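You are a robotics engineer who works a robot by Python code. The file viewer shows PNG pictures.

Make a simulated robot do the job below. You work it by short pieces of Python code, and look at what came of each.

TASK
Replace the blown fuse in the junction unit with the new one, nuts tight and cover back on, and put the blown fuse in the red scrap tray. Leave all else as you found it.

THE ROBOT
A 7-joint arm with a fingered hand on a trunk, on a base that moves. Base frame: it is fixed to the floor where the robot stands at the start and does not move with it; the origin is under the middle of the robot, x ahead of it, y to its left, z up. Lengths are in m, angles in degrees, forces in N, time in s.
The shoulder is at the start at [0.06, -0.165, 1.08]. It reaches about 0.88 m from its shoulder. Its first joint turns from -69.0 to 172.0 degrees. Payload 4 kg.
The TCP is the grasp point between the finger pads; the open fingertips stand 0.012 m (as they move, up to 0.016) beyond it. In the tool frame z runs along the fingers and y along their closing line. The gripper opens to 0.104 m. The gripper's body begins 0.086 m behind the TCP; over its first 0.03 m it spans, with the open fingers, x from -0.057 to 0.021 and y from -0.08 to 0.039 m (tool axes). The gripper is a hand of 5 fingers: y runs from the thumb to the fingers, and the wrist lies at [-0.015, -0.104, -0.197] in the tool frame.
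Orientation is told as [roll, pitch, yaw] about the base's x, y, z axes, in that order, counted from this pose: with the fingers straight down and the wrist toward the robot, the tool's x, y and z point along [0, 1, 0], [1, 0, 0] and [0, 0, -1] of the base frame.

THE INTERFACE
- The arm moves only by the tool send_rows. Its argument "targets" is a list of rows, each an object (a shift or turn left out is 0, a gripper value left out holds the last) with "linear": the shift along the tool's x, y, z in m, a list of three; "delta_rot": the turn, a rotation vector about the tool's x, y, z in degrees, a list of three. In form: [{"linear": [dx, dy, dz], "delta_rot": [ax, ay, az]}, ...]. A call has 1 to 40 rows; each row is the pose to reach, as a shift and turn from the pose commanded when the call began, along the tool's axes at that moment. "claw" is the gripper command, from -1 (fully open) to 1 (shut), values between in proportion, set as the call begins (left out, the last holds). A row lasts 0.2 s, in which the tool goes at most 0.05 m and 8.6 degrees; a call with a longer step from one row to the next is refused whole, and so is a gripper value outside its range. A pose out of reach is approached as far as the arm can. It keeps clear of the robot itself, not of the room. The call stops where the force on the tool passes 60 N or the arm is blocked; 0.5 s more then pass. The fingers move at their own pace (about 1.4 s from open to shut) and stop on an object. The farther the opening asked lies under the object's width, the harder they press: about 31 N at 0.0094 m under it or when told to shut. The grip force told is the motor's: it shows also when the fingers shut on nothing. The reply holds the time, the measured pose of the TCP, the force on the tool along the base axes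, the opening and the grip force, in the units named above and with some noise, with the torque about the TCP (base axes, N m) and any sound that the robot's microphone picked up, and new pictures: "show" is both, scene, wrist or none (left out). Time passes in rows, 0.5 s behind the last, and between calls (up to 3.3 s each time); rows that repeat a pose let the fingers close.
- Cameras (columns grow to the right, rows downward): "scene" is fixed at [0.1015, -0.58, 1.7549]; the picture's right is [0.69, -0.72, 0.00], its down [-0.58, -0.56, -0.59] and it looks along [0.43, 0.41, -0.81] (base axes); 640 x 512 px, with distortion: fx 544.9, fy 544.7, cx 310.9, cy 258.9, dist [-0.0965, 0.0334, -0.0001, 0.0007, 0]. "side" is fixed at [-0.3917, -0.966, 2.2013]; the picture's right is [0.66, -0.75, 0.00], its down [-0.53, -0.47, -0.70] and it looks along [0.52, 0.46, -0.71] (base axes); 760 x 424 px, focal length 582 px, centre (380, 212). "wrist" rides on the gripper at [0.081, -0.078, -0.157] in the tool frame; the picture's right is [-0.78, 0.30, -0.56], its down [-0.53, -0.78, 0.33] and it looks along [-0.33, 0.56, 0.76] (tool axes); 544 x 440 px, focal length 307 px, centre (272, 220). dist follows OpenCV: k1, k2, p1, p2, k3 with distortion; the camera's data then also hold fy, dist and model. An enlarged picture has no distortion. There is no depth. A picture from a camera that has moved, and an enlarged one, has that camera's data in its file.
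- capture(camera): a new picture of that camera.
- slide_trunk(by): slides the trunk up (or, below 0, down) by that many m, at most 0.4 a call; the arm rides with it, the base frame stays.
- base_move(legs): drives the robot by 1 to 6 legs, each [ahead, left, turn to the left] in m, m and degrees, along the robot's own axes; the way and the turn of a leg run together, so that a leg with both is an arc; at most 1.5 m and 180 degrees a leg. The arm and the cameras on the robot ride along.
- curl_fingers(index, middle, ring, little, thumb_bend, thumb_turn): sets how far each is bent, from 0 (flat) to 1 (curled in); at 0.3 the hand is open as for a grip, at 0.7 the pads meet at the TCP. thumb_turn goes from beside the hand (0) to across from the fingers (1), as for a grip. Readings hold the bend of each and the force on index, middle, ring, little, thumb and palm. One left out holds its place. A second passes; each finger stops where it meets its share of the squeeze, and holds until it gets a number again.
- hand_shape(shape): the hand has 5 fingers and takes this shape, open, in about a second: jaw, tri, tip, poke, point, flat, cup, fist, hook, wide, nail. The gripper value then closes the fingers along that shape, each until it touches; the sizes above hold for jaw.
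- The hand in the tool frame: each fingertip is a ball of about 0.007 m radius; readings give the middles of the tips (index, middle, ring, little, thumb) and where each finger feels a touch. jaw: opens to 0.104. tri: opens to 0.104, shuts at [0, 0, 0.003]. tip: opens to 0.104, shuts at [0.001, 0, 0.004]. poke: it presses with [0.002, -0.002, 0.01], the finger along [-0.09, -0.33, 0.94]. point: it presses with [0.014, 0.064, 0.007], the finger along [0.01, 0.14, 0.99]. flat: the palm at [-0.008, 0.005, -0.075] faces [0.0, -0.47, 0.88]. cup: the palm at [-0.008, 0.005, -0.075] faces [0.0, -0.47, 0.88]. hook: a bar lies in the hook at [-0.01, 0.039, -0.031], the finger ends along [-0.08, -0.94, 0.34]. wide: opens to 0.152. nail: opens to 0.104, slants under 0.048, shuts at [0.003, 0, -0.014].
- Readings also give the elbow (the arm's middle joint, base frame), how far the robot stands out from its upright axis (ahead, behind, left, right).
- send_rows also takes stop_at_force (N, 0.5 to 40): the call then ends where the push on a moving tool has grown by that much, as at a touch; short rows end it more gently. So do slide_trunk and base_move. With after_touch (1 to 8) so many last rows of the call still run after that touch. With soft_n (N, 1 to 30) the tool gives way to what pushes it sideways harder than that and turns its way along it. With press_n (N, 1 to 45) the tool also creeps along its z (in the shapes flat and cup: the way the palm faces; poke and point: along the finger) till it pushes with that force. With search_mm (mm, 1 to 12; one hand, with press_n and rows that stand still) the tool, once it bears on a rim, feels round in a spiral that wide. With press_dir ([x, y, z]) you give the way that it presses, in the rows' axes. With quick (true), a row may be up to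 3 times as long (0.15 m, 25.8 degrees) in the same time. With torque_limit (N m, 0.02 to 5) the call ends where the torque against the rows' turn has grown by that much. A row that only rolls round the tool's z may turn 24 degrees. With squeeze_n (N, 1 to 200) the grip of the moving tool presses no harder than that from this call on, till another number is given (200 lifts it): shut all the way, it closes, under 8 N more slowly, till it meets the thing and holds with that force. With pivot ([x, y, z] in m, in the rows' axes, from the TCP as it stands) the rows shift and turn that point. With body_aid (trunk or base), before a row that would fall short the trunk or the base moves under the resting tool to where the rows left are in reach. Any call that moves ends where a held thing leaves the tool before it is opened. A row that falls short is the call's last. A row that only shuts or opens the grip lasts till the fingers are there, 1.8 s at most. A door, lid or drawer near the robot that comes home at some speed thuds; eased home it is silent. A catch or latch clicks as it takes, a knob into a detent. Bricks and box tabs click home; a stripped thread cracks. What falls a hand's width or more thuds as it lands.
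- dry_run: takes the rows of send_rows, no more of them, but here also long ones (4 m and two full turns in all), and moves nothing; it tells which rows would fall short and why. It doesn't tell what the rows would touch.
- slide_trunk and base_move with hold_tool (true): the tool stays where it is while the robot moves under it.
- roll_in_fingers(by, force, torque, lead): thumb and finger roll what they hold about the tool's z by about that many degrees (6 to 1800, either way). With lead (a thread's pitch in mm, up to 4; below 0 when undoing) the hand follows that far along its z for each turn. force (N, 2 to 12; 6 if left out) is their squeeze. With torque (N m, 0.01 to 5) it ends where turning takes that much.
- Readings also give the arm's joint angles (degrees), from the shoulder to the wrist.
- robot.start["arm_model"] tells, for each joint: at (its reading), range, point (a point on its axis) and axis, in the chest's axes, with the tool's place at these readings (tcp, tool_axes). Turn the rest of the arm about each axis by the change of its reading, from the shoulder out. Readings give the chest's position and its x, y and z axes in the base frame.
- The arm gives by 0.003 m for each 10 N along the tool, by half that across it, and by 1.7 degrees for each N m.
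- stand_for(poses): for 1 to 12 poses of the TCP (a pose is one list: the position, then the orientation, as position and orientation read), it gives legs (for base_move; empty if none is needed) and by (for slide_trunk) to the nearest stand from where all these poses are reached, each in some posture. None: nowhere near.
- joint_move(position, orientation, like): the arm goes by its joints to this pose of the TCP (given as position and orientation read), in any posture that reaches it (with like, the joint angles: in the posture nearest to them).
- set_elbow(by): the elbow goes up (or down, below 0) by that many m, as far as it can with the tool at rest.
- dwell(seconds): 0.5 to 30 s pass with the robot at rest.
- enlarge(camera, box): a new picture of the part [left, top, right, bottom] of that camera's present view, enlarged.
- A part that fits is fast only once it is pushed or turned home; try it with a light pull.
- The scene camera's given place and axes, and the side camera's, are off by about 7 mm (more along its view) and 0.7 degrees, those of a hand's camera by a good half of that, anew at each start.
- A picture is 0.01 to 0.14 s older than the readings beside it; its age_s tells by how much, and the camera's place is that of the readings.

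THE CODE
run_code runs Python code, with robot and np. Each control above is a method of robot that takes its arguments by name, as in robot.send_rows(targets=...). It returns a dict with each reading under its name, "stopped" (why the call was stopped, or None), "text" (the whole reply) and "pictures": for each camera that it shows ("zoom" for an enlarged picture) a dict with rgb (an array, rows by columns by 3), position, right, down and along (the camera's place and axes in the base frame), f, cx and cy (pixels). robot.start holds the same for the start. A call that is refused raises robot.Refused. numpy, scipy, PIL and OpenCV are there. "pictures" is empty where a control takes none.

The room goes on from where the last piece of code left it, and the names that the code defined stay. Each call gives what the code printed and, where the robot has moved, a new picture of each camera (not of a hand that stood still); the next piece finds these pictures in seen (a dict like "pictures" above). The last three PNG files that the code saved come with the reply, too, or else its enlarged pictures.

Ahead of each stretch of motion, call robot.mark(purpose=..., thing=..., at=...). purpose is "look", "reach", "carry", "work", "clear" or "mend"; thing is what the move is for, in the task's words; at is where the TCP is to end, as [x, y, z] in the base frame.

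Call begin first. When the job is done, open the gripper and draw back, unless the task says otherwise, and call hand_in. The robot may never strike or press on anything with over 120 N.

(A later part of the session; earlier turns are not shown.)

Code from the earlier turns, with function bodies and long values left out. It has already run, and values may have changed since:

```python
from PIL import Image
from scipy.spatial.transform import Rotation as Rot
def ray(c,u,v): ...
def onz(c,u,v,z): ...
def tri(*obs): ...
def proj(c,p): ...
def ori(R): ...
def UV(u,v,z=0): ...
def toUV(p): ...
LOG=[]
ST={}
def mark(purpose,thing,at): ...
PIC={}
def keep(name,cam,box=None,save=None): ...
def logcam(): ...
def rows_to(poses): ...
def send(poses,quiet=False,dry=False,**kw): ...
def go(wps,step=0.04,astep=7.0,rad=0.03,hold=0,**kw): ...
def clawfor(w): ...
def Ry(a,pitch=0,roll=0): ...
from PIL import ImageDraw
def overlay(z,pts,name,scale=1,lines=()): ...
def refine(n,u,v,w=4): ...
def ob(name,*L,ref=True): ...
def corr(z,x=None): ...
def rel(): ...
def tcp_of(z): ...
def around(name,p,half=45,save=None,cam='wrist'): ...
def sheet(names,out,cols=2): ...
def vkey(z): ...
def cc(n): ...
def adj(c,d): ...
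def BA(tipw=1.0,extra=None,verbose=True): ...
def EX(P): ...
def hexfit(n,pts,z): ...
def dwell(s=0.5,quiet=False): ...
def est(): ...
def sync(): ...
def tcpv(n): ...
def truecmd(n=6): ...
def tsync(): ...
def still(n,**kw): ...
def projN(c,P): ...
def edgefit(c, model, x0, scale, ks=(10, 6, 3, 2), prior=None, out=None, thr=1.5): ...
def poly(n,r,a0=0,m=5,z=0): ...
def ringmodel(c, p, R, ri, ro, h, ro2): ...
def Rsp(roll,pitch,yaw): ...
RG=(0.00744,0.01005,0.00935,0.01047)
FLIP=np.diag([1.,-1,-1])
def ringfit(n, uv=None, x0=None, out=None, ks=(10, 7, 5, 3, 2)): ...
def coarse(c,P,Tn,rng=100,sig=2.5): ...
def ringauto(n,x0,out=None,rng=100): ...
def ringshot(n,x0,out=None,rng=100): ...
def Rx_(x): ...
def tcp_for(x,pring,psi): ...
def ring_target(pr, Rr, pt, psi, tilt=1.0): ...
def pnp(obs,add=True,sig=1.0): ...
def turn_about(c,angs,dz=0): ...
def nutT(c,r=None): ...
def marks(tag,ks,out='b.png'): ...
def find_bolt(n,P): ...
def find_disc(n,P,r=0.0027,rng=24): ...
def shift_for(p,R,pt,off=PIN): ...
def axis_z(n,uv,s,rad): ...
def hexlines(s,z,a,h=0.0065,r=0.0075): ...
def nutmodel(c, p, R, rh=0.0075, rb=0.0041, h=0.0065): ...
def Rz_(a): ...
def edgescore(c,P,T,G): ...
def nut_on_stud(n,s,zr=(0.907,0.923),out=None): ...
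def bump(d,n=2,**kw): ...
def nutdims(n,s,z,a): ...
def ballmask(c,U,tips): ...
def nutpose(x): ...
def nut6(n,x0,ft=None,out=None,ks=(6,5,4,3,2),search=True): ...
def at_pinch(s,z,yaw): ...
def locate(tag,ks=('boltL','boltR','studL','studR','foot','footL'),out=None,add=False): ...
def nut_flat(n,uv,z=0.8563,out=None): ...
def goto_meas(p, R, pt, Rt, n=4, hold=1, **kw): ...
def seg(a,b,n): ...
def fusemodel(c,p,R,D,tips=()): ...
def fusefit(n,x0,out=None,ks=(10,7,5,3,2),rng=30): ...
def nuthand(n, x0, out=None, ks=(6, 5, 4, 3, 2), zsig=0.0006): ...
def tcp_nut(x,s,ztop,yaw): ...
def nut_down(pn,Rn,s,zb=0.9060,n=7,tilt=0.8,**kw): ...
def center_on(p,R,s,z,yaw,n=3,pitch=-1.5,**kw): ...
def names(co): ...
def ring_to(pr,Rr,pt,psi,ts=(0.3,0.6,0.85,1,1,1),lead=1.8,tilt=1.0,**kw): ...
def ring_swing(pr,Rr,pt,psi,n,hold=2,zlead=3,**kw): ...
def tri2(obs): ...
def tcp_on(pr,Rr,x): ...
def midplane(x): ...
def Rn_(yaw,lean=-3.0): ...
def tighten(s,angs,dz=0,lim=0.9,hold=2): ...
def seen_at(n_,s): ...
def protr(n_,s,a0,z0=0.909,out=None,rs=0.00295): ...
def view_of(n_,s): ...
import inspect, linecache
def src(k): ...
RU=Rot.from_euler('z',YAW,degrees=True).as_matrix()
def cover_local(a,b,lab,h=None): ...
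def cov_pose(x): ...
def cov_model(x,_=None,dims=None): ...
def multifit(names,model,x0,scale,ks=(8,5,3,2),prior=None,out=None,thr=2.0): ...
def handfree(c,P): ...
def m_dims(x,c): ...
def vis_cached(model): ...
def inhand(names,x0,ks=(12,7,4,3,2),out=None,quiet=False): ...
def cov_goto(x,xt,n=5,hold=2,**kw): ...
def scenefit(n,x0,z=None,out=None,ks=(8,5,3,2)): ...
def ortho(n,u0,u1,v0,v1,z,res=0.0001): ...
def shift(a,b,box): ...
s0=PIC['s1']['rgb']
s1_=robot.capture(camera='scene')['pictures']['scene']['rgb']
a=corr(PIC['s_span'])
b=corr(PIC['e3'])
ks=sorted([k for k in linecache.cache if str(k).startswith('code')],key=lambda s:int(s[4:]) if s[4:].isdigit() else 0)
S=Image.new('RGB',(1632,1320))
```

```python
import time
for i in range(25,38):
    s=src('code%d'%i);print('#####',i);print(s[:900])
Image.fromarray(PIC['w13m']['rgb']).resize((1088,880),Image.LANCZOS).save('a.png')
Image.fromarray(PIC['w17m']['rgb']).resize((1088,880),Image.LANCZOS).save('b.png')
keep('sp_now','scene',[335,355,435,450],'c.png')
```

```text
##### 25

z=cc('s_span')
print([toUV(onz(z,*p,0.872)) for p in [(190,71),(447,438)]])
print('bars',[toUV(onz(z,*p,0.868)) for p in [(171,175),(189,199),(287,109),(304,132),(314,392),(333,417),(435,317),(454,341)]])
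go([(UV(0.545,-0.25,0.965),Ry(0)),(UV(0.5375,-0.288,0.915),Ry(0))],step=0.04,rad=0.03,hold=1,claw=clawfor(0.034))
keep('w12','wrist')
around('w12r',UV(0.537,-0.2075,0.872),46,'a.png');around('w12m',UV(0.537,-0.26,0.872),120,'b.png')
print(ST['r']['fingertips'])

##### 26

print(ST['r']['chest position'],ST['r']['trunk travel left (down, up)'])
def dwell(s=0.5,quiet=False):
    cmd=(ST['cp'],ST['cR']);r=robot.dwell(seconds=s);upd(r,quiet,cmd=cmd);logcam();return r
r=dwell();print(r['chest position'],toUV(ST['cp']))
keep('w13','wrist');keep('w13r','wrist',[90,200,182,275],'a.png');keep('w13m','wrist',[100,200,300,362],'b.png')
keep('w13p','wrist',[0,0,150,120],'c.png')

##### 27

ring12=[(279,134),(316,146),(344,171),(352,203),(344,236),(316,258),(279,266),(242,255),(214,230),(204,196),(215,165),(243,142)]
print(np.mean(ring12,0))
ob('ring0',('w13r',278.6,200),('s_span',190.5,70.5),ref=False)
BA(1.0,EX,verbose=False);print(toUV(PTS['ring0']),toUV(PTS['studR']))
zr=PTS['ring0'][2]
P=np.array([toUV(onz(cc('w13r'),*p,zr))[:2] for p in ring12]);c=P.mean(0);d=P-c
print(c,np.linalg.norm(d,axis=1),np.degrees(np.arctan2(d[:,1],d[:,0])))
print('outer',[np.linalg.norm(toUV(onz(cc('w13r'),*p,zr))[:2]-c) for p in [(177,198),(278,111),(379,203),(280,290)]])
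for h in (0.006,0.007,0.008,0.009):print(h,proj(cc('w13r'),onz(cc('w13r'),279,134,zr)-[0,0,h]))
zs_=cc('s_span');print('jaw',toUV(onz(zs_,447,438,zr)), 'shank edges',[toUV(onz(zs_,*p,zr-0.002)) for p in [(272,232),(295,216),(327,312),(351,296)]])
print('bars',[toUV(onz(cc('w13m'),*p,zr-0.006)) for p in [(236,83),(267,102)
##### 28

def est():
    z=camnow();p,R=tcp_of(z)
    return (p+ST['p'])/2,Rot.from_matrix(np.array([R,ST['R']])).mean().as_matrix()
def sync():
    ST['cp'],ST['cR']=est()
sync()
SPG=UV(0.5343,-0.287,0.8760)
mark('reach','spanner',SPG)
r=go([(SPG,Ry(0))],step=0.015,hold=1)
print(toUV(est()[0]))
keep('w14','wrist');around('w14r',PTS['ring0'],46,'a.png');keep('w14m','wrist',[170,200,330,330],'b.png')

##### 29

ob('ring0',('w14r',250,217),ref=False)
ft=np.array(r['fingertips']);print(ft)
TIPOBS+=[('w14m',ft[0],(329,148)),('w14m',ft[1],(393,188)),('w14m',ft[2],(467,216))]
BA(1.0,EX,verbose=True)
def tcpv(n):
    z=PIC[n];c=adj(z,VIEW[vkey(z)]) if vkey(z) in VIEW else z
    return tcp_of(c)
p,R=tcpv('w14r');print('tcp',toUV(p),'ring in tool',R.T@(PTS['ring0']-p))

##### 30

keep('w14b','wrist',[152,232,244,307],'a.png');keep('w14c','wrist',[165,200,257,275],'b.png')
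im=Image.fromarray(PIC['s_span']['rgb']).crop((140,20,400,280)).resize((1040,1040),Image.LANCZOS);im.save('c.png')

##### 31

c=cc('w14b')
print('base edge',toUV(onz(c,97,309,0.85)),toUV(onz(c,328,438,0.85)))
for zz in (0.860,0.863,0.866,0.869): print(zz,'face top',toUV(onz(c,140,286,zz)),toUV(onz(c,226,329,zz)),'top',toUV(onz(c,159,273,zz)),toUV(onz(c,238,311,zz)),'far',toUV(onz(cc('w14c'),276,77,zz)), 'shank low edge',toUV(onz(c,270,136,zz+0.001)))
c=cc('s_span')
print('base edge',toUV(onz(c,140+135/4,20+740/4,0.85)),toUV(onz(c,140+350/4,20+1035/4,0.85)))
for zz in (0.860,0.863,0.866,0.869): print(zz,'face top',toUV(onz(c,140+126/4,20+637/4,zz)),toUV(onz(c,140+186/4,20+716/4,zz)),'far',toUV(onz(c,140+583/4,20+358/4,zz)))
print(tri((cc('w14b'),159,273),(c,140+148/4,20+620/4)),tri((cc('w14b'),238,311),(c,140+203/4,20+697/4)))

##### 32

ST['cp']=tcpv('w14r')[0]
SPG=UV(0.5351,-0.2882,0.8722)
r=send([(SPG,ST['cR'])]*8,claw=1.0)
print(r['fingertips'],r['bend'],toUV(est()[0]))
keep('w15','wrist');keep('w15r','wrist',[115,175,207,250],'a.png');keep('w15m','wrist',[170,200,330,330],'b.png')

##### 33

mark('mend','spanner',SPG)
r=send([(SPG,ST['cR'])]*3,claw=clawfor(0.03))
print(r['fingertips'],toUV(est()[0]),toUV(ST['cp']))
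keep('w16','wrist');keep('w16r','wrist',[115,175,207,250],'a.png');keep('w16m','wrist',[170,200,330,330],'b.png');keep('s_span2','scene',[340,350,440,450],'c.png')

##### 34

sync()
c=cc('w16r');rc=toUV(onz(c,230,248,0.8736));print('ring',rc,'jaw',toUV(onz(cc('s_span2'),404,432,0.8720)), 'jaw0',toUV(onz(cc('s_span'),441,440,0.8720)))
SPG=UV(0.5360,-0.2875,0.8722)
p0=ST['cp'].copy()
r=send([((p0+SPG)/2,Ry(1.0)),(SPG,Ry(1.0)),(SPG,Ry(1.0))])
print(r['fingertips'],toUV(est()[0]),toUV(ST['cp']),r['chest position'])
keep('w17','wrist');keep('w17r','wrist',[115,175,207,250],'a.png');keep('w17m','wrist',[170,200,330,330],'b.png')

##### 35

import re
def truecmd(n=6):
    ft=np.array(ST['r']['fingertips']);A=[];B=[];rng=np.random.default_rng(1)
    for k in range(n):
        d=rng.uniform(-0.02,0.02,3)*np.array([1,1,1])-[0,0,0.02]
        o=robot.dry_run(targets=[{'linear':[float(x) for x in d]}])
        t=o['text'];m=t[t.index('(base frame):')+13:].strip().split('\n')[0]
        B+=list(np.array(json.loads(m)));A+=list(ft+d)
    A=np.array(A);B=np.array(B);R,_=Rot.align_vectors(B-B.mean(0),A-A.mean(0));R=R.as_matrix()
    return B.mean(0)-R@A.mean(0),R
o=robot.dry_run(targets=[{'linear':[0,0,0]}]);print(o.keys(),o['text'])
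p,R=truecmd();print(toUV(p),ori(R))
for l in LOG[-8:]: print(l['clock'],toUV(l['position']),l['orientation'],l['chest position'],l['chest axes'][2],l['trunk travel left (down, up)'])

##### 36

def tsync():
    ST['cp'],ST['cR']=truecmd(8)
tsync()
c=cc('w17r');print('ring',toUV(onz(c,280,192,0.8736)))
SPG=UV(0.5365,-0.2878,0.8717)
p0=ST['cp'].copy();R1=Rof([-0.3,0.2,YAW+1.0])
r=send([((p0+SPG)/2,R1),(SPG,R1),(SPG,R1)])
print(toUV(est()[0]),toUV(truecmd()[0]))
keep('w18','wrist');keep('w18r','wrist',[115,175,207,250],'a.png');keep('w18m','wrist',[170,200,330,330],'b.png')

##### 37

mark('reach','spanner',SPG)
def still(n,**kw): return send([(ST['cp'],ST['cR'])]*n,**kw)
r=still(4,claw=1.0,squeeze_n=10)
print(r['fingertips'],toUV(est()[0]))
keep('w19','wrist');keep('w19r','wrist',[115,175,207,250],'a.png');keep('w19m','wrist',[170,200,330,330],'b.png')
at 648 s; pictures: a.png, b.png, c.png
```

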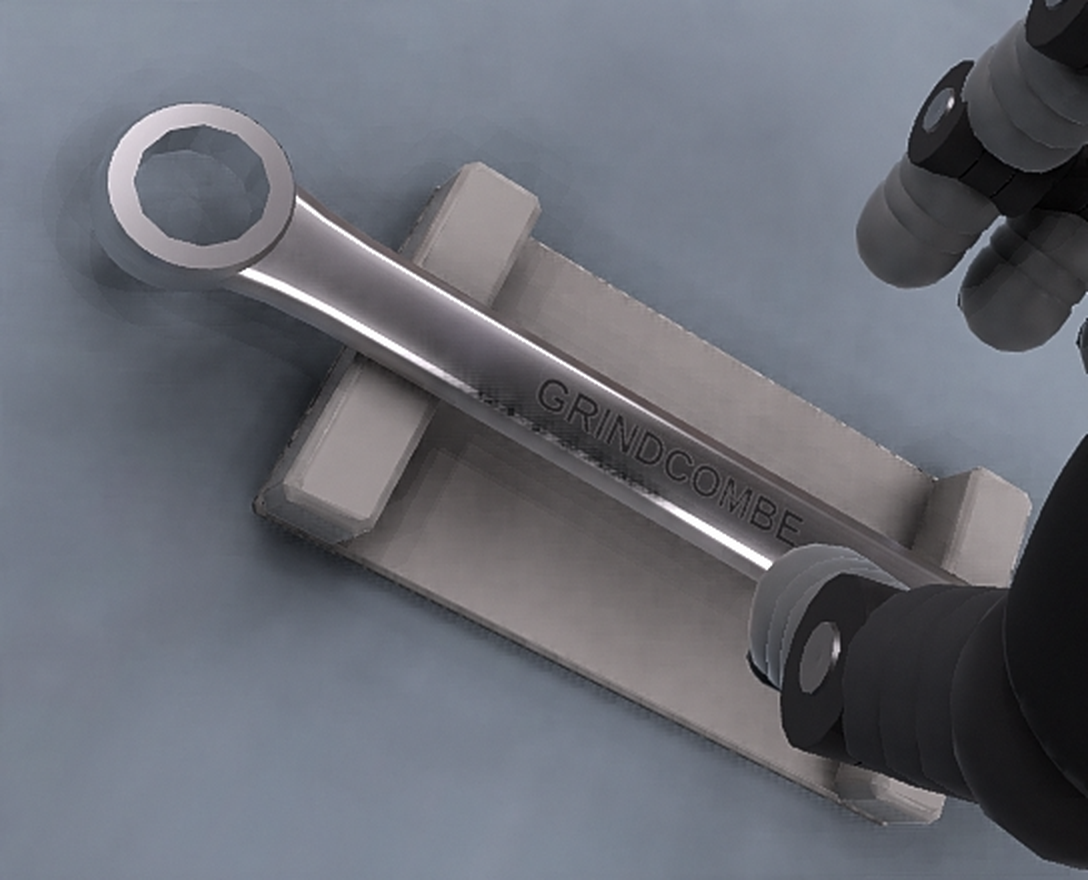

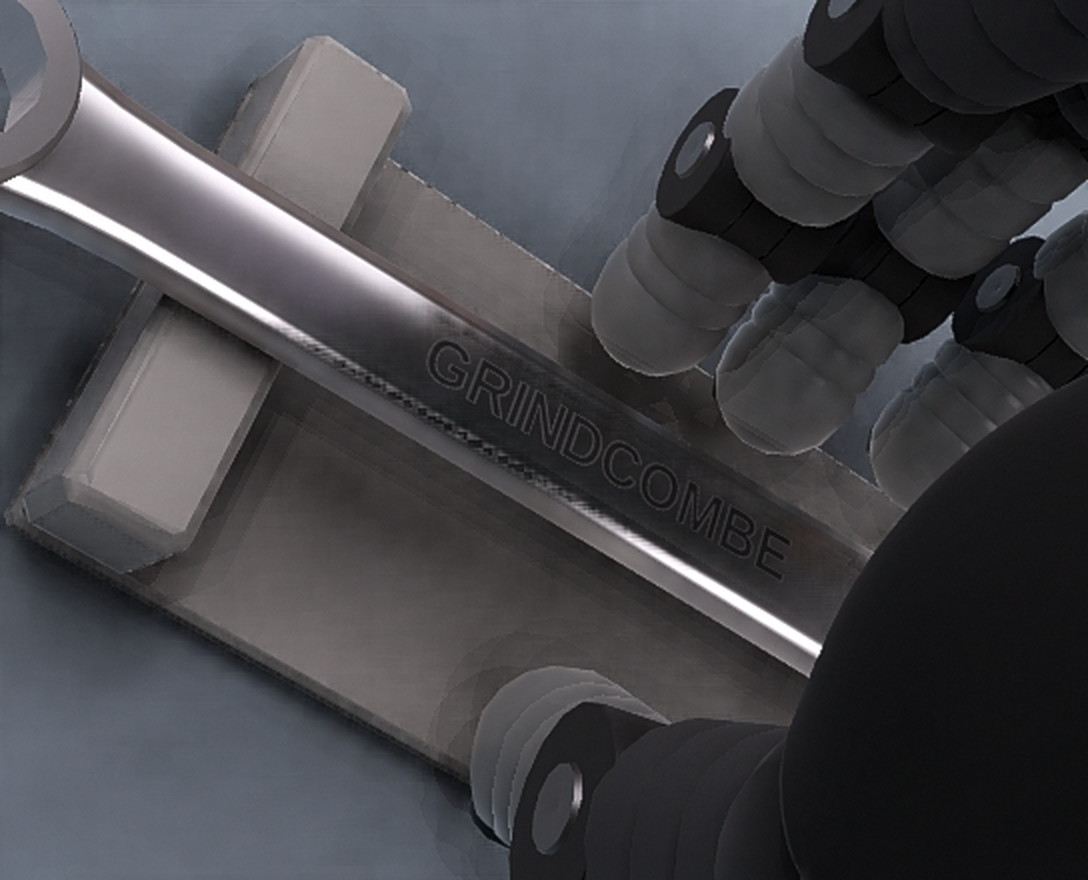

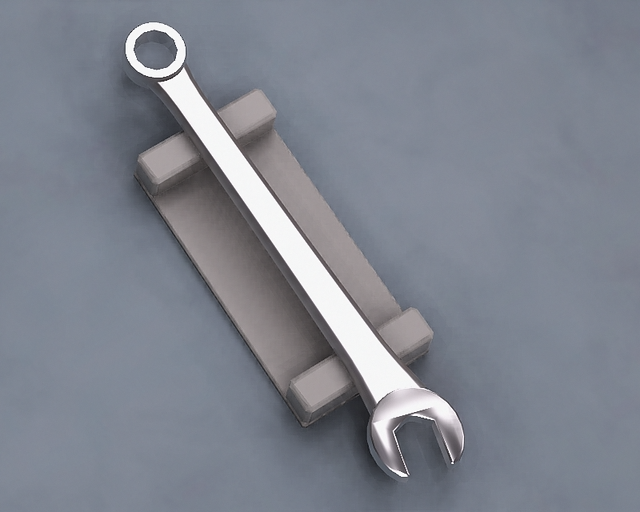

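```python
cA,cB,cS=cc('w13m'),cc('w17m'),cc('sp_now')
for nm,a,b,s in (('nl',(290,485),(90,482),(139,155)),('nr',(363,517),(183,532),(155,177)),('fl',(473,168),(322,43),(258,92)),('fr',(533,202),(402,97),(272,111))):
    o=tri((cA,a[0]/2,a[1]/2),(cB,b[0]/2,b[1]/2),(cS,*s));print(nm,toUV(o[0]),o[1])
print('jaw block',[toUV(onz(cS,*p,0.866)) for p in [(291,381),(308,404),(414,309),(431,331)]])
for zz in (0.851,0.854,0.857,0.860):
    print(zz,'near edge',[toUV(onz(c_,*p,zz))[:2] for c_,p in ((cA,(400/2,577/2)),(cA,(800/2,785/2)),(cB,(200/2,620/2)),(cB,(450/2,760/2)),(cS,(200,268)),(cS,(280,388)))],'far edge',[toUV(onz(c_,*p,zz))[:2] for c_,p in ((cA,(600/2,280/2)),(cA,(900/2,460/2)),(cB,(500/2,232/2)),(cS,(330,205)))])
S=Image.new('RGB',(1800,1500))
for i,(n,zz) in enumerate((('sp_now',0.8712),('s_span',0.8712))):
    S.paste(Image.fromarray(ortho(n,0.4975,0.5725,-0.38,-0.20,zz)),(0,750*i))
d=ImageDraw.Draw(S)
for i in range(2):
    for u in np.arange(0.50,0.571,0.01): y=750*i+(0.5725-u)*1e4;d.line([0,y,25,y],fill=(255,0,0));d.text((28,y-5),'%.2f'%u,fill=(255,255,0))
    for v in np.arange(-0.37,-0.20,0.01): x_=(-0.20-v)*1e4;d.line([x_,750*i,x_,750*i+20],fill=(255,0,0));d.text((x_-12,750*i+22),'%.2f'%v,fill=(255,255,0))
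S.save('a.png')
print(ST['r']['text'])
```

```text
nl [ 0.51   -0.2392  0.8683] [0.0006, 0.0006, 0.0003]
nr [ 0.5105 -0.2482  0.8677] [0.0003, 0.0003, 0.0004]
fl [ 0.5578 -0.2394  0.8652] [0.0002, 0.0002, 0.0003]
fr [ 0.5572 -0.2482  0.8668] [0.0002, 0.0001, 0.0001]
jaw block [array([ 0.5104, -0.3266,  0.866 ]), array([ 0.5108, -0.3353,  0.866 ]), array([ 0.5578, -0.3273,  0.866 ]), array([ 0.5582, -0.3359,  0.866 ])]
0.851 near edge [array([ 0.5103, -0.259 ]), array([ 0.5094, -0.3234]), array([ 0.5104, -0.2578]), array([ 0.5106, -0.2853]), array([ 0.5105, -0.2769]), array([ 0.5104, -0.3231])] far edge [array([ 0.5598, -0.2653]), array([ 0.5596, -0.3213]), array([ 0.5603, -0.268 ]), array([ 0.56  , -0.2806])]
0.854 near edge [array([ 0.5096, -0.2583]), array([ 0.5087, -0.3218]), array([ 0.5095, -0.257 ]), array([ 0.5096, -0.2839]), array([ 0.5096, -0.2777]), array([ 0.5096, -0.3238])] far edge [array([ 0.5584, -0.2645]), array([ 0.5582, -0.3198]), array([ 0.5585, -0.2669]), array([ 0.559 , -0.2815])]
0.857 near edge [array([ 0.5089, -0.2576]), array([ 0.5081, -0.3203]), array([ 0.5086, -0.2561]), array([ 0.5087, -0.2826]), array([ 0.5088, -0.2786]), array([ 0.5087, -0.3245])] far edge [array([ 0.5571, -0.2638]), array([ 0.5569, -0.3183]), array([ 0.5567, -0.2659]), array([ 0.558 , -0.2823])]
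0.86 near edge [array([ 0.5083, -0.257 ]), array([ 0.5074, -0.3187]), array([ 0.5077, -0.2552]), array([ 0.5078, -0.2813]), array([ 0.5079, -0.2795]), array([ 0.5078, -0.3252])] far edge [array([ 0.5557, -0.263 ]), array([ 0.5555, -0.3167]), array([ 0.555 , -0.2648]), array([ 0.5569, -0.2832])]
clock: 648.5
position: [0.4796, -0.0307, 1.0573]
orientation: [-0.2, -0.4, -15.4]
wrist_force: [-0.1, -0.5, -0.1]
torque: [0.0, -0.01, -0.02]
gripper_width: 0.0699
finger_force: 0.1
shape: tri
bend: [0.43, 0.43, 0.95, 0.96, 0.43, 0.99]
finger forces: [0.0, 0.0, 0.0, 0.1, 0.1, 0.0]
fingertips: [[0.009, 0.0416, 0.0041], [-0.0089, 0.0416, 0.0039], [-0.0252, -0.0069, -0.0545], [-0.0367, -0.008, -0.0617], [-0.0005, -0.0432, 0.0032]]
joint angles: [100.6, 56.1, -67.5, 136.5, 79.5, -100.7, 76.4]
elbow: [0.254, -0.2949, 1.155]
joints allow a turn about the tool's z of: [130.0, -230.0]
trunk travel left (down, up): [-0.605, 0.305]
robot x, y, heading: [0.1218, 0.1979, -15.1]
stands out: [0.48, 0.24, 0.24, 0.511]
chest position: [0.1197, 0.1942, 1.1125]
chest axes: [[0.9649, -0.2628, -0.002], [0.2628, 0.9649, 0.0027], [0.0012, -0.0031, 1.0]]
at 648 s; pictures: a.png
```

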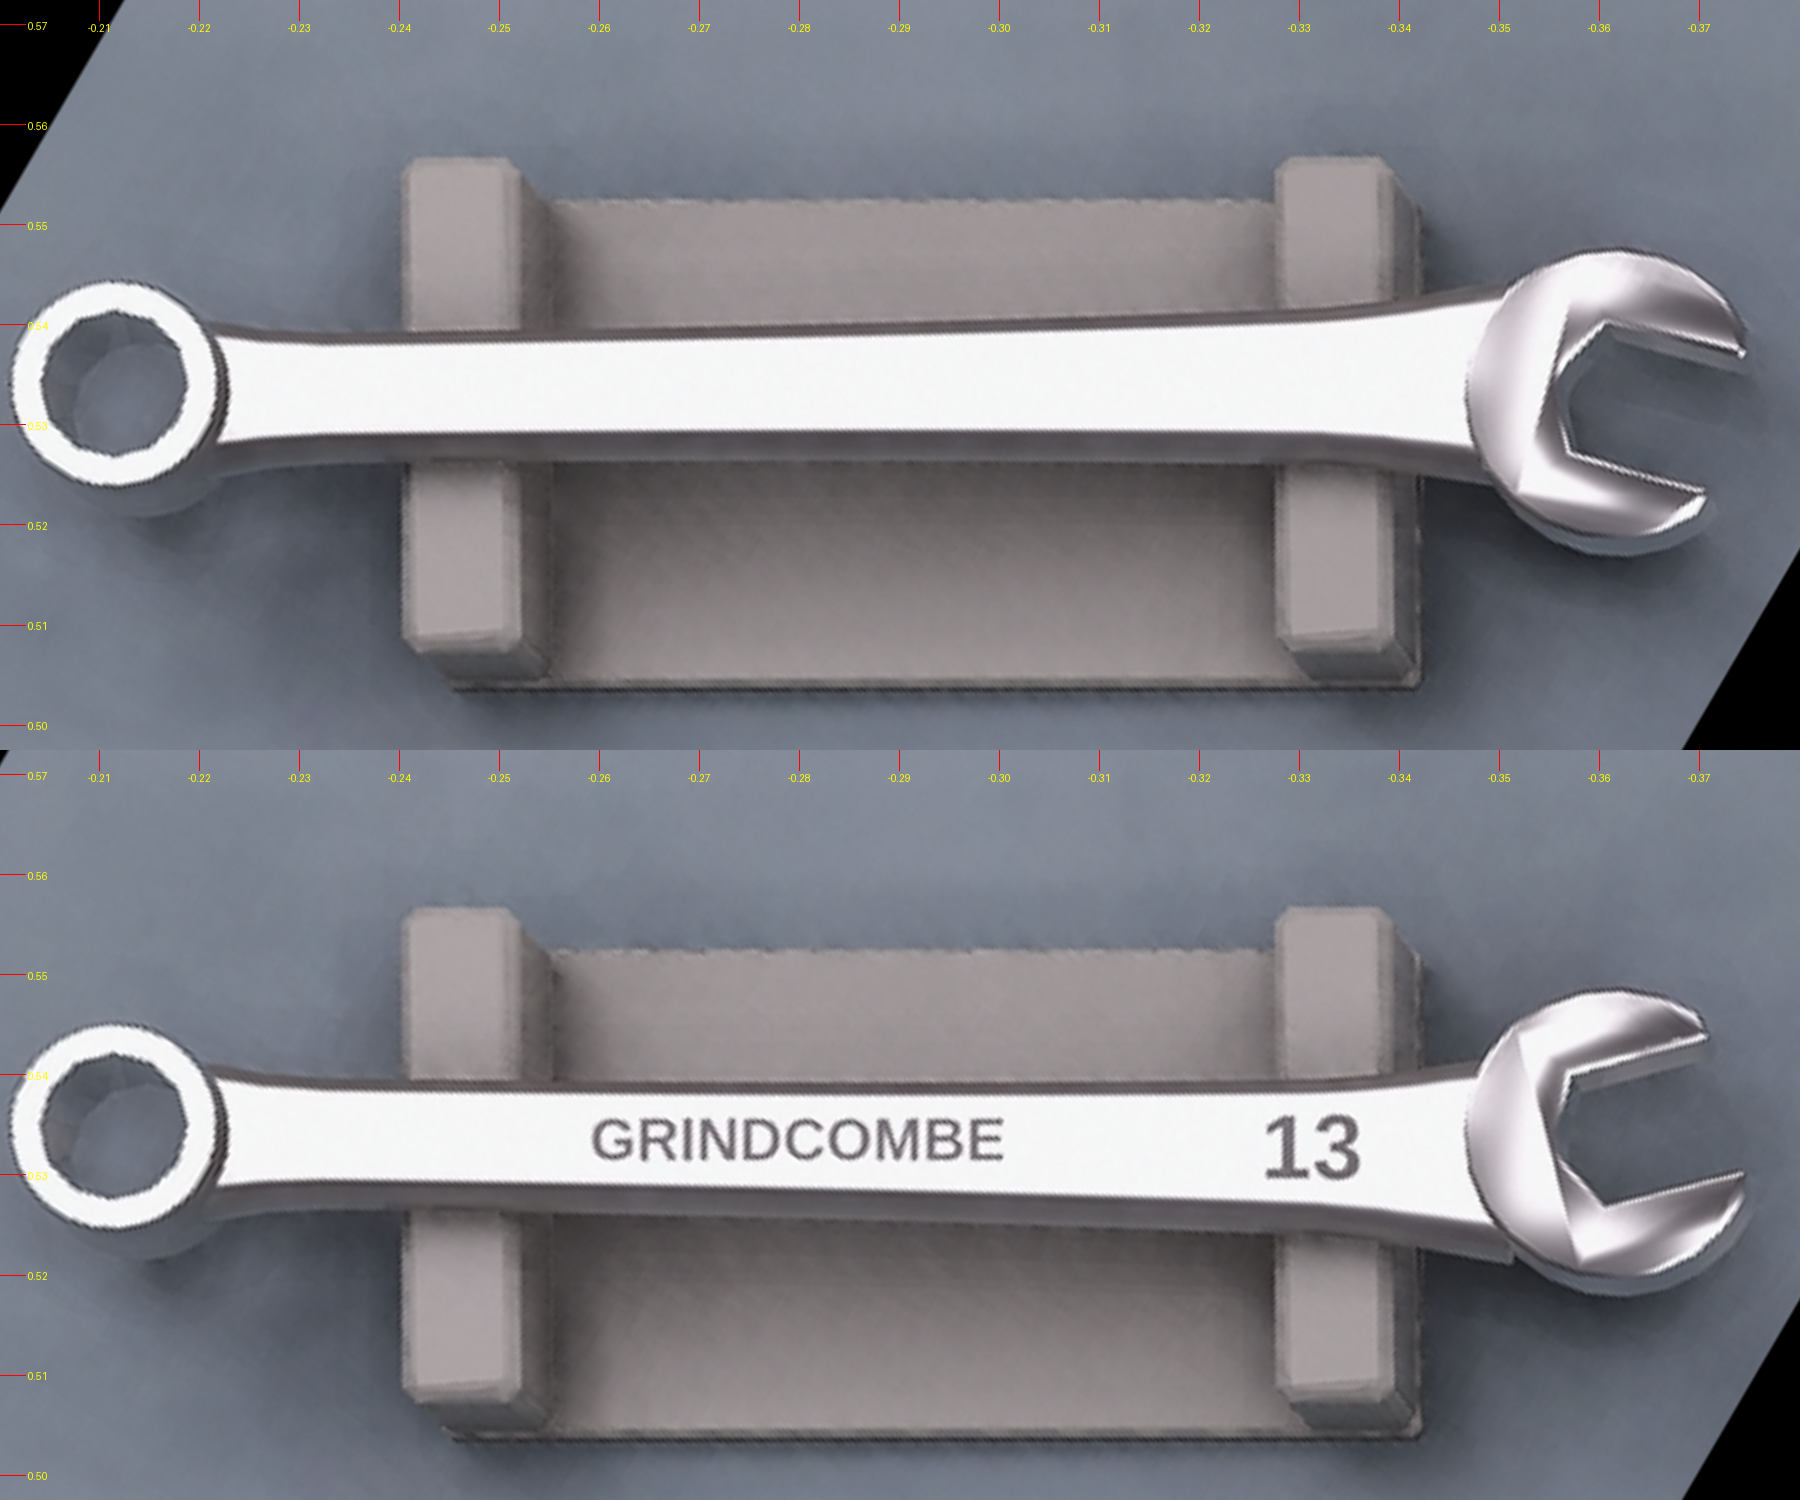

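```python
def Rt_(al,yaw=0): return Ry(yaw)@Rot.from_euler('x',al,degrees=True).as_matrix()
for al in (40,-40): print(al,'y',np.round(RU.T@Rt_(al)[:,1],2),'z',np.round(RU.T@Rt_(al)[:,2],2))
pc0=ST['p']+ST['R']@[0,-0.01,-0.04]
around('hs',pc0,55,'a.png',cam='scene');around('hd',pc0,45,'b.png',cam='side');keep('hw','wrist',[200,150,420,400],'c.png')
z=cc('s1');print('table edge',[toUV(onz(corr(dict(robot.capture(camera='scene')['pictures']['scene'],cam='scene')),*p,0.85)) for p in [(300,420),(355,510),(280,385)]])
```

```text
40 y [ 0.77 -0.   -0.64] z [-0.64 -0.   -0.77]
-40 y [ 0.77 -0.    0.64] z [ 0.64  0.   -0.77]
table edge [array([ 0.4038, -0.2442,  0.85  ]), array([ 0.405 , -0.4151,  0.85  ]), array([ 0.4051, -0.1705,  0.85  ])]
at 648 s; pictures: a.png, b.png, c.png
```

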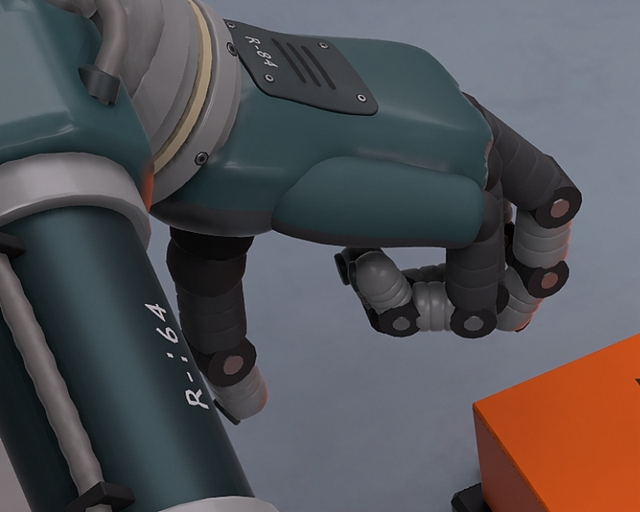

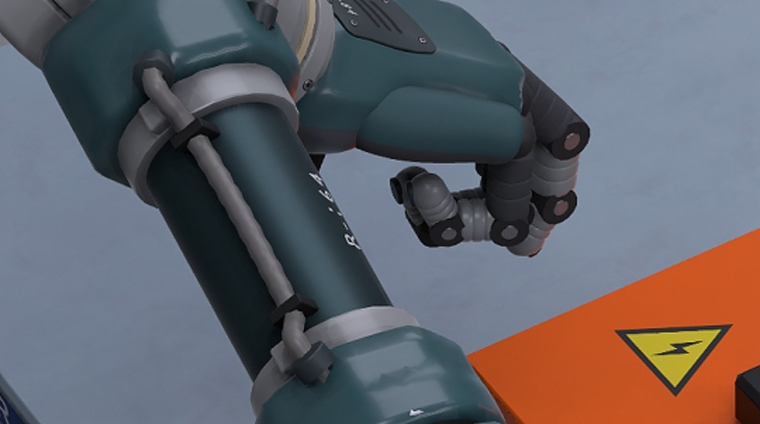

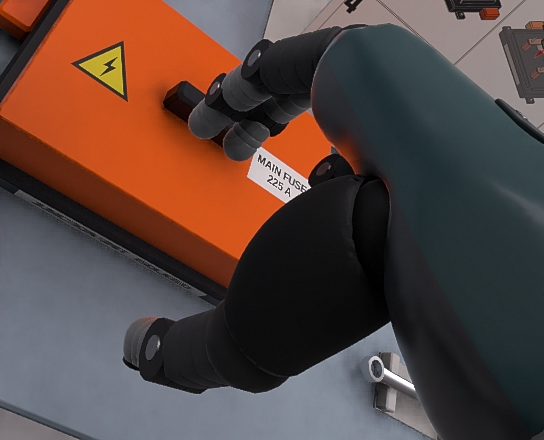

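```python
def on_toolx(n,u,v,x,tp=None):
    c=cc(n);p,R=tp if tp is not None else tcpv(n);o,d=ray(c,u,v);ot,dt=R.T@(o-p),R.T@d;return np.round((ot+dt*(x-ot[0])/dt[0])*1000,1)
tpn=tcpv('hw')
for x_ in (0.007,0.009):
    print('x',x_,'thumb IP: w70',on_toolx('hw',152,348,x_),'w49',on_toolx('c1c',190,405,x_),'w30',on_toolx('w17m',278.5,404,x_),'w8',on_toolx('c2c',214,318,x_),'scene w70',on_toolx('hs',233,363,-x_,tpn))
    print('   index DIP: w70',on_toolx('hw',214,88,x_+0.008),'w49',on_toolx('c1c',254,98,x_+0.008),'w8',on_toolx('c2c',234,159,x_+0.008),'PIP w70',on_toolx('hw',253,58,x_+0.009),'w49',on_toolx('c1c',313,46,x_+0.009),'w8',on_toolx('c2c',293,94,x_+0.009))
    print('   middle scene DIP',on_toolx('hs',547,280,-x_-0.008,tpn),'PIP',on_toolx('hs',560,208,-x_-0.009,tpn))
print('thumb outline (scene)',[on_toolx('hs',*p,0,tpn) for p in [(168,250),(178,300),(185,340),(210,385),(237,422),(267,400),(253,240),(248,330)]])
print('thumb outline (wrist w70)',[on_toolx('hw',*p,0) for p in [(124,365),(145,380),(200,392),(255,392),(300,372),(387,322)]])
C0=UV(0.532,-0.29,0.874)
for al in (-50,-40,40,50):
    print(al);go([(C0+[0,0,0.06],Rt_(al*0.7)),(C0,Rt_(al))],dry=True,step=0.05,astep=8)
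```

```text
x 0.007 thumb IP: w70 [  7.  -47.4 -14.4] w49 [  7.  -40.3 -14.5] w30 [  7.  -32.5 -14.5] w8 [  7.  -20.1 -11.5] scene w70 [ -7.  -44.9 -17.9]
   index DIP: w70 [15.  50.7 -6.5] w49 [15.  42.4 -5.6] w8 [15.  20.8 -7.9] PIP w70 [ 16.   51.7 -31.7] w49 [ 16.   47.2 -30.9] w8 [ 16.   32.  -29.3]
   middle scene DIP [-15.   54.6  -7.5] PIP [-16.   60.8 -35.7]
x 0.009 thumb IP: w70 [  9.  -48.2 -18.3] w49 [  9.  -41.3 -18.5] w30 [  9.  -33.7 -18.5] w8 [  9.  -21.7 -15.5] scene w70 [ -9.  -45.4 -20. ]
   index DIP: w70 [ 17.   46.9 -11.1] w49 [ 17.   38.8 -10.2] w8 [ 17.   17.8 -12.5] PIP w70 [ 18.   47.7 -35.6] w49 [ 18.   43.4 -34.8] w8 [ 18.   28.6 -33.3]
   middle scene DIP [-17.   53.7  -9.7] PIP [-18.   59.9 -37.8]
thumb outline (scene) [array([  0. , -54.2, -63.4]), array([  0. , -54.8, -43.5]), array([  0. , -55.5, -27.1]), array([  0. , -51.4,  -5.4]), array([  0. , -45.8,  14.3]), array([  0. , -35.2,  10.4]), array([  0. , -29.3, -54.6]), array([  0. , -36.4, -21. ])]
thumb outline (wrist w70) [array([  0. , -49.9,  14.4]), array([  0. , -54. ,  -3.3]), array([  0. , -55.9, -34. ]), array([  0. , -54.8, -55.7]), array([  0. , -50.2, -68.9]), array([  0. , -40.4, -90. ])]
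-50
12 rows every row is in reach
fingertips at the last pose, as now bent (base frame): [[0.467, -0.421, 0.904], [0.462, -0.439, 0.904], [0.384, -0.434, 0.904], [0.376, -0.443, 0.908], [0.412, -0.415, 0.839]]
-40
11 rows every row is in reach
fingertips at the last pose, as now bent (base frame): [[0.472, -0.423, 0.898], [0.467, -0.44, 0.898], [0.39, -0.435, 0.912], [0.382, -0.444, 0.916], [0.406, -0.414, 0.844]]
40
11 rows every row is in reach
fingertips at the last pose, as now bent (base frame): [[0.467, -0.421, 0.844], [0.462, -0.439, 0.844], [0.458, -0.454, 0.921], [0.459, -0.466, 0.927], [0.402, -0.413, 0.899]]
50
12 rows every row is in reach
fingertips at the last pose, as now bent (base frame): [[0.462, -0.42, 0.839], [0.457, -0.437, 0.839], [0.465, -0.456, 0.915], [0.467, -0.468, 0.92], [0.407, -0.414, 0.905]]
at 648 s; pictures: scene, wrist, side
```

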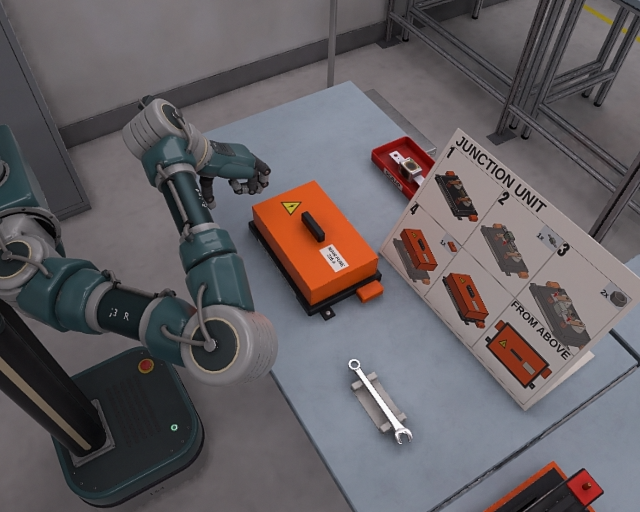

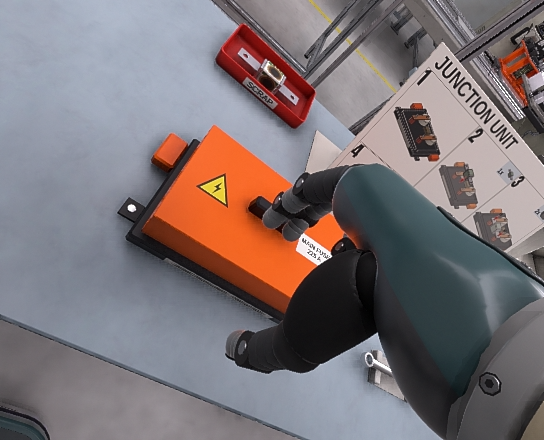

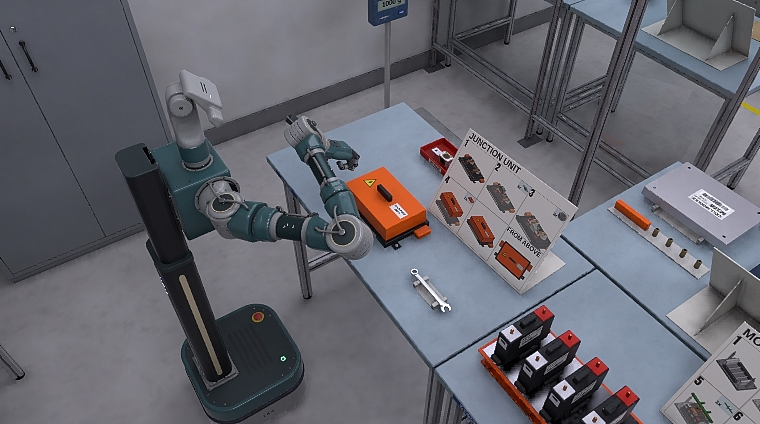

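```python
print('little',on_toolx('hs',470,322,-0.048,tpn),on_toolx('hs',400,322,-0.046,tpn))
tsync()
RA=Rt_(-50);TH=np.array([0,-0.0180,0.0028])
def tcp_thumb(u,z,R=RA,v=-0.292): return UV(u,v,z)-R@TH
mark('mend','spanner',tcp_thumb(0.5245,0.861))
hv=tcp_thumb(0.515,0.885)
wps=[(UV(0.495,-0.17,1.0),Rt_(-28)),(hv+[0,0,0.03],Rt_(-48)),(hv,RA)]
go(wps,dry=True,rad=0.025)
r=go(wps,rad=0.025,hold=3,claw=clawfor(0.022))
print(r['fingertips'],r['elbow'],[toUV(ST['p']+ST['R']@np.array(f)) for f in r['fingertips']])
keep('g1','wrist');around('g1r',UV(0.534,-0.2118,0.869),46,'a.png');keep('g1m','wrist',[170,200,330,330],'b.png');keep('g1s','scene',[300,335,440,447],'c.png')
```

```text
little [-48.   14.9 -40.1] [-46.   -5.4 -49.2]
13 rows every row is in reach
fingertips at the last pose, as now bent (base frame): [[0.461, -0.42, 0.928], [0.456, -0.438, 0.928], [0.378, -0.433, 0.928], [0.369, -0.442, 0.932], [0.405, -0.414, 0.864]]
t 652.1 p [ 0.4319 -0.4192  0.8986] uv [ 0.5282 -0.2885  0.8986] o [0.6, -50.2, -15.3] F [-0.2, -0.2, -0.1] T [0.02, 0.05, 0.0] w 0.0207 ff 0.1 stop None
    mean force: [0.41, 0.04, -0.29] | finger forces: [0.0, 0.0, 0.1, 0.0, 0.1, 0.0] | joint angles: [118.7, 117.6, -133.6, 104.5, 41.8, 12.3, 30.1] | joints allow a turn about the tool's z of: [80.0, -270.0]
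[[0.009, 0.0181, 0.0035], [-0.0086, 0.0181, 0.0044], [-0.0252, -0.0069, -0.0545], [-0.0367, -0.008, -0.0617], [0.0, -0.019, 0.003]] [-0.0655, -0.2422, 1.0241] [array([ 0.5424, -0.2794,  0.9103]), array([ 0.5433, -0.297 ,  0.9096]), array([ 0.4822, -0.3145,  0.928 ]), array([ 0.4761, -0.3261,  0.9317]), array([ 0.5184, -0.2885,  0.8821])]
at 652 s; pictures: scene, wrist, side, a.png, b.png, c.png
```

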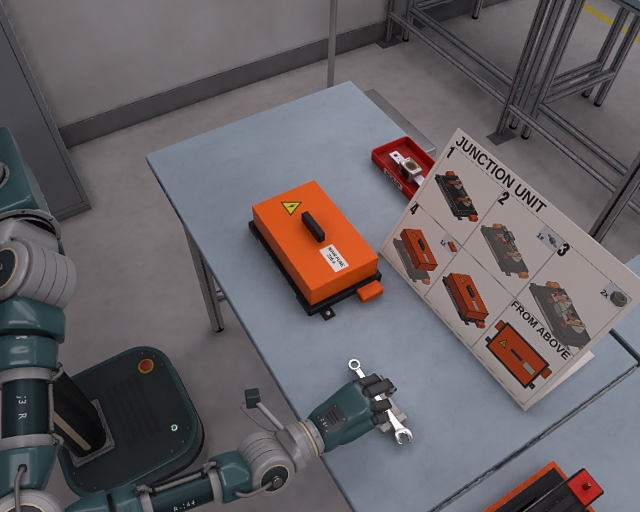

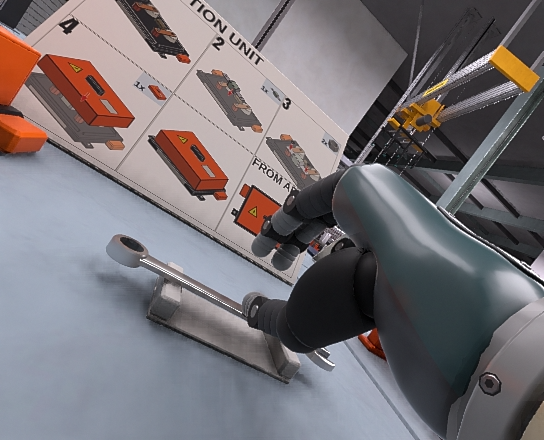

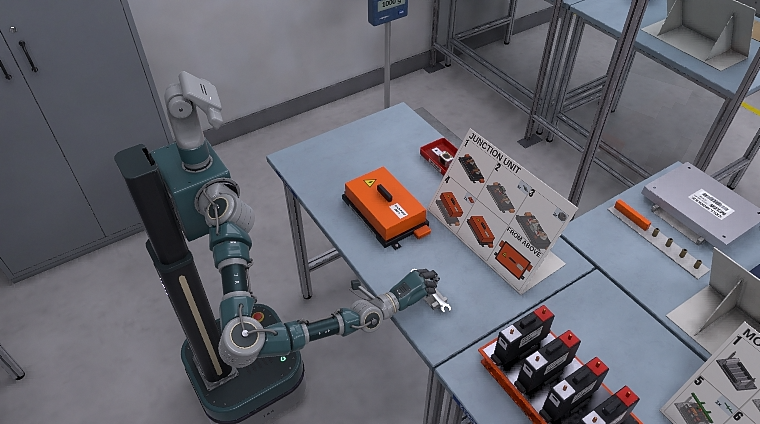

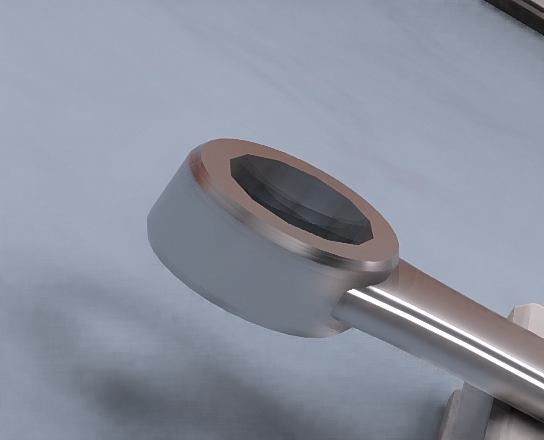

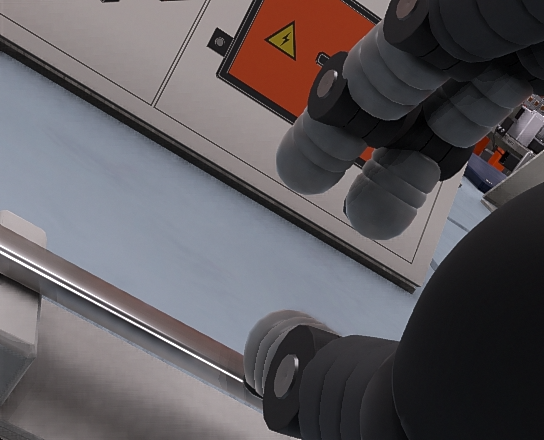

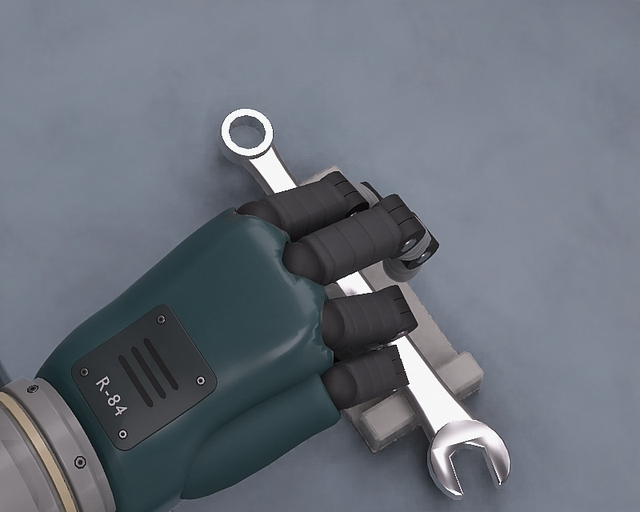

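```python
def ringgen(c,p,R):
    # p: centre of the ring, R: x to the ring from the shank, z the face normal
    ri,ro,h,ro2=RG;cl=R.T@(c['position']-p);s=1.0 if cl[2]>0 else -1.0;dv=cl[:2]/np.linalg.norm(cl[:2])
    A_,TA=poly(12,ri,z=s*h/2);B_,TB=poly(60,ro,m=1,z=s*h/2);D_,TD=poly(60,ro2,m=1,z=-s*(h/2-0.0005))
    vD=((D_[:,:2]@dv)>0.15*ro2)&(D_[:,0]>-0.6*ro2);op=abs(cl[2])/np.linalg.norm(cl)>0.12
    n_=np.array([-dv[1],dv[0]]);n_=n_ if n_[0]>0 else -n_
    E_,TE=seg(np.r_[n_*ro2,-h*0.38],np.r_[n_*ro2,h*0.38],10)
    P=np.r_[A_,B_,D_,E_];T=np.r_[TA,TB,TD,TE];return P@R.T+p,T@R.T,np.r_[np.full(60,op),np.ones(60,bool),vD,np.ones(10,bool)]
def ringw(n,x0,out=None,ks=(20,12,7,4,3,2),prior=None):
    c=cc(n);m=lambda x,_: ringgen(c,UV(*x[:3]),Rsp(*x[3:6]))
    x0=np.array(x0,float);P,T,v=m(x0,0);d=coarse(c,P[v],T[v],rng=110);u,w=proj(c,UV(*x0[:3]));o,dr=ray(c,u+d[0],w+d[1]);x0[:3]=toUV(o+dr/np.linalg.norm(dr)*np.linalg.norm(UV(*x0[:3])-o))
    x,e,k=edgefit(c,m,x0,[1e-3]*3+[1]*3,ks=ks,out=out,prior=prior);print(n,np.round(x[:3],4),np.round(x[3:],1),e,k);return x
xr=ringw('g1r',[0.534,-0.2118,0.869,0,0,0],out='a.png')
p_,R_=tcpv('g1r');print('tcp',toUV(p_),ori(R_),'cmd',toUV(ST['cp']),toUV(truecmd(8)[0]))
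print('thumb',toUV(p_+R_@TH))
xs=ringw('g1s',[0.534,-0.2118,0.869,0,0,0],ks=(6,4,3,2),prior=lambda y:[(y[2]-0.869)*1e4,y[3],y[4]])
overlay(cc('g1'),[UV(u,v,0.8665) for u in (0.510,0.5578) for v in (-0.2392,-0.2482,-0.3266,-0.3355)]+[UV(0.509,-0.2375,0.85),UV(0.509,-0.3375,0.85)],'b.png',2)
```

```text
g1r [ 0.5312 -0.213   0.8685] [ 1.4  0.1 -0.3] 0.22 136
tcp [ 0.5259 -0.29    0.8987] [  0.3888 -50.2031 -15.3791] cmd [ 0.5244 -0.292   0.9006] [ 0.5265 -0.2912  0.8985]
thumb [ 0.5166 -0.29    0.8831]
g1s [ 0.5334 -0.2123  0.869 ] [ 0.1  0.  -1. ] 0.23 138
at 652 s; pictures: scene, wrist, side, a.png, b.png
```

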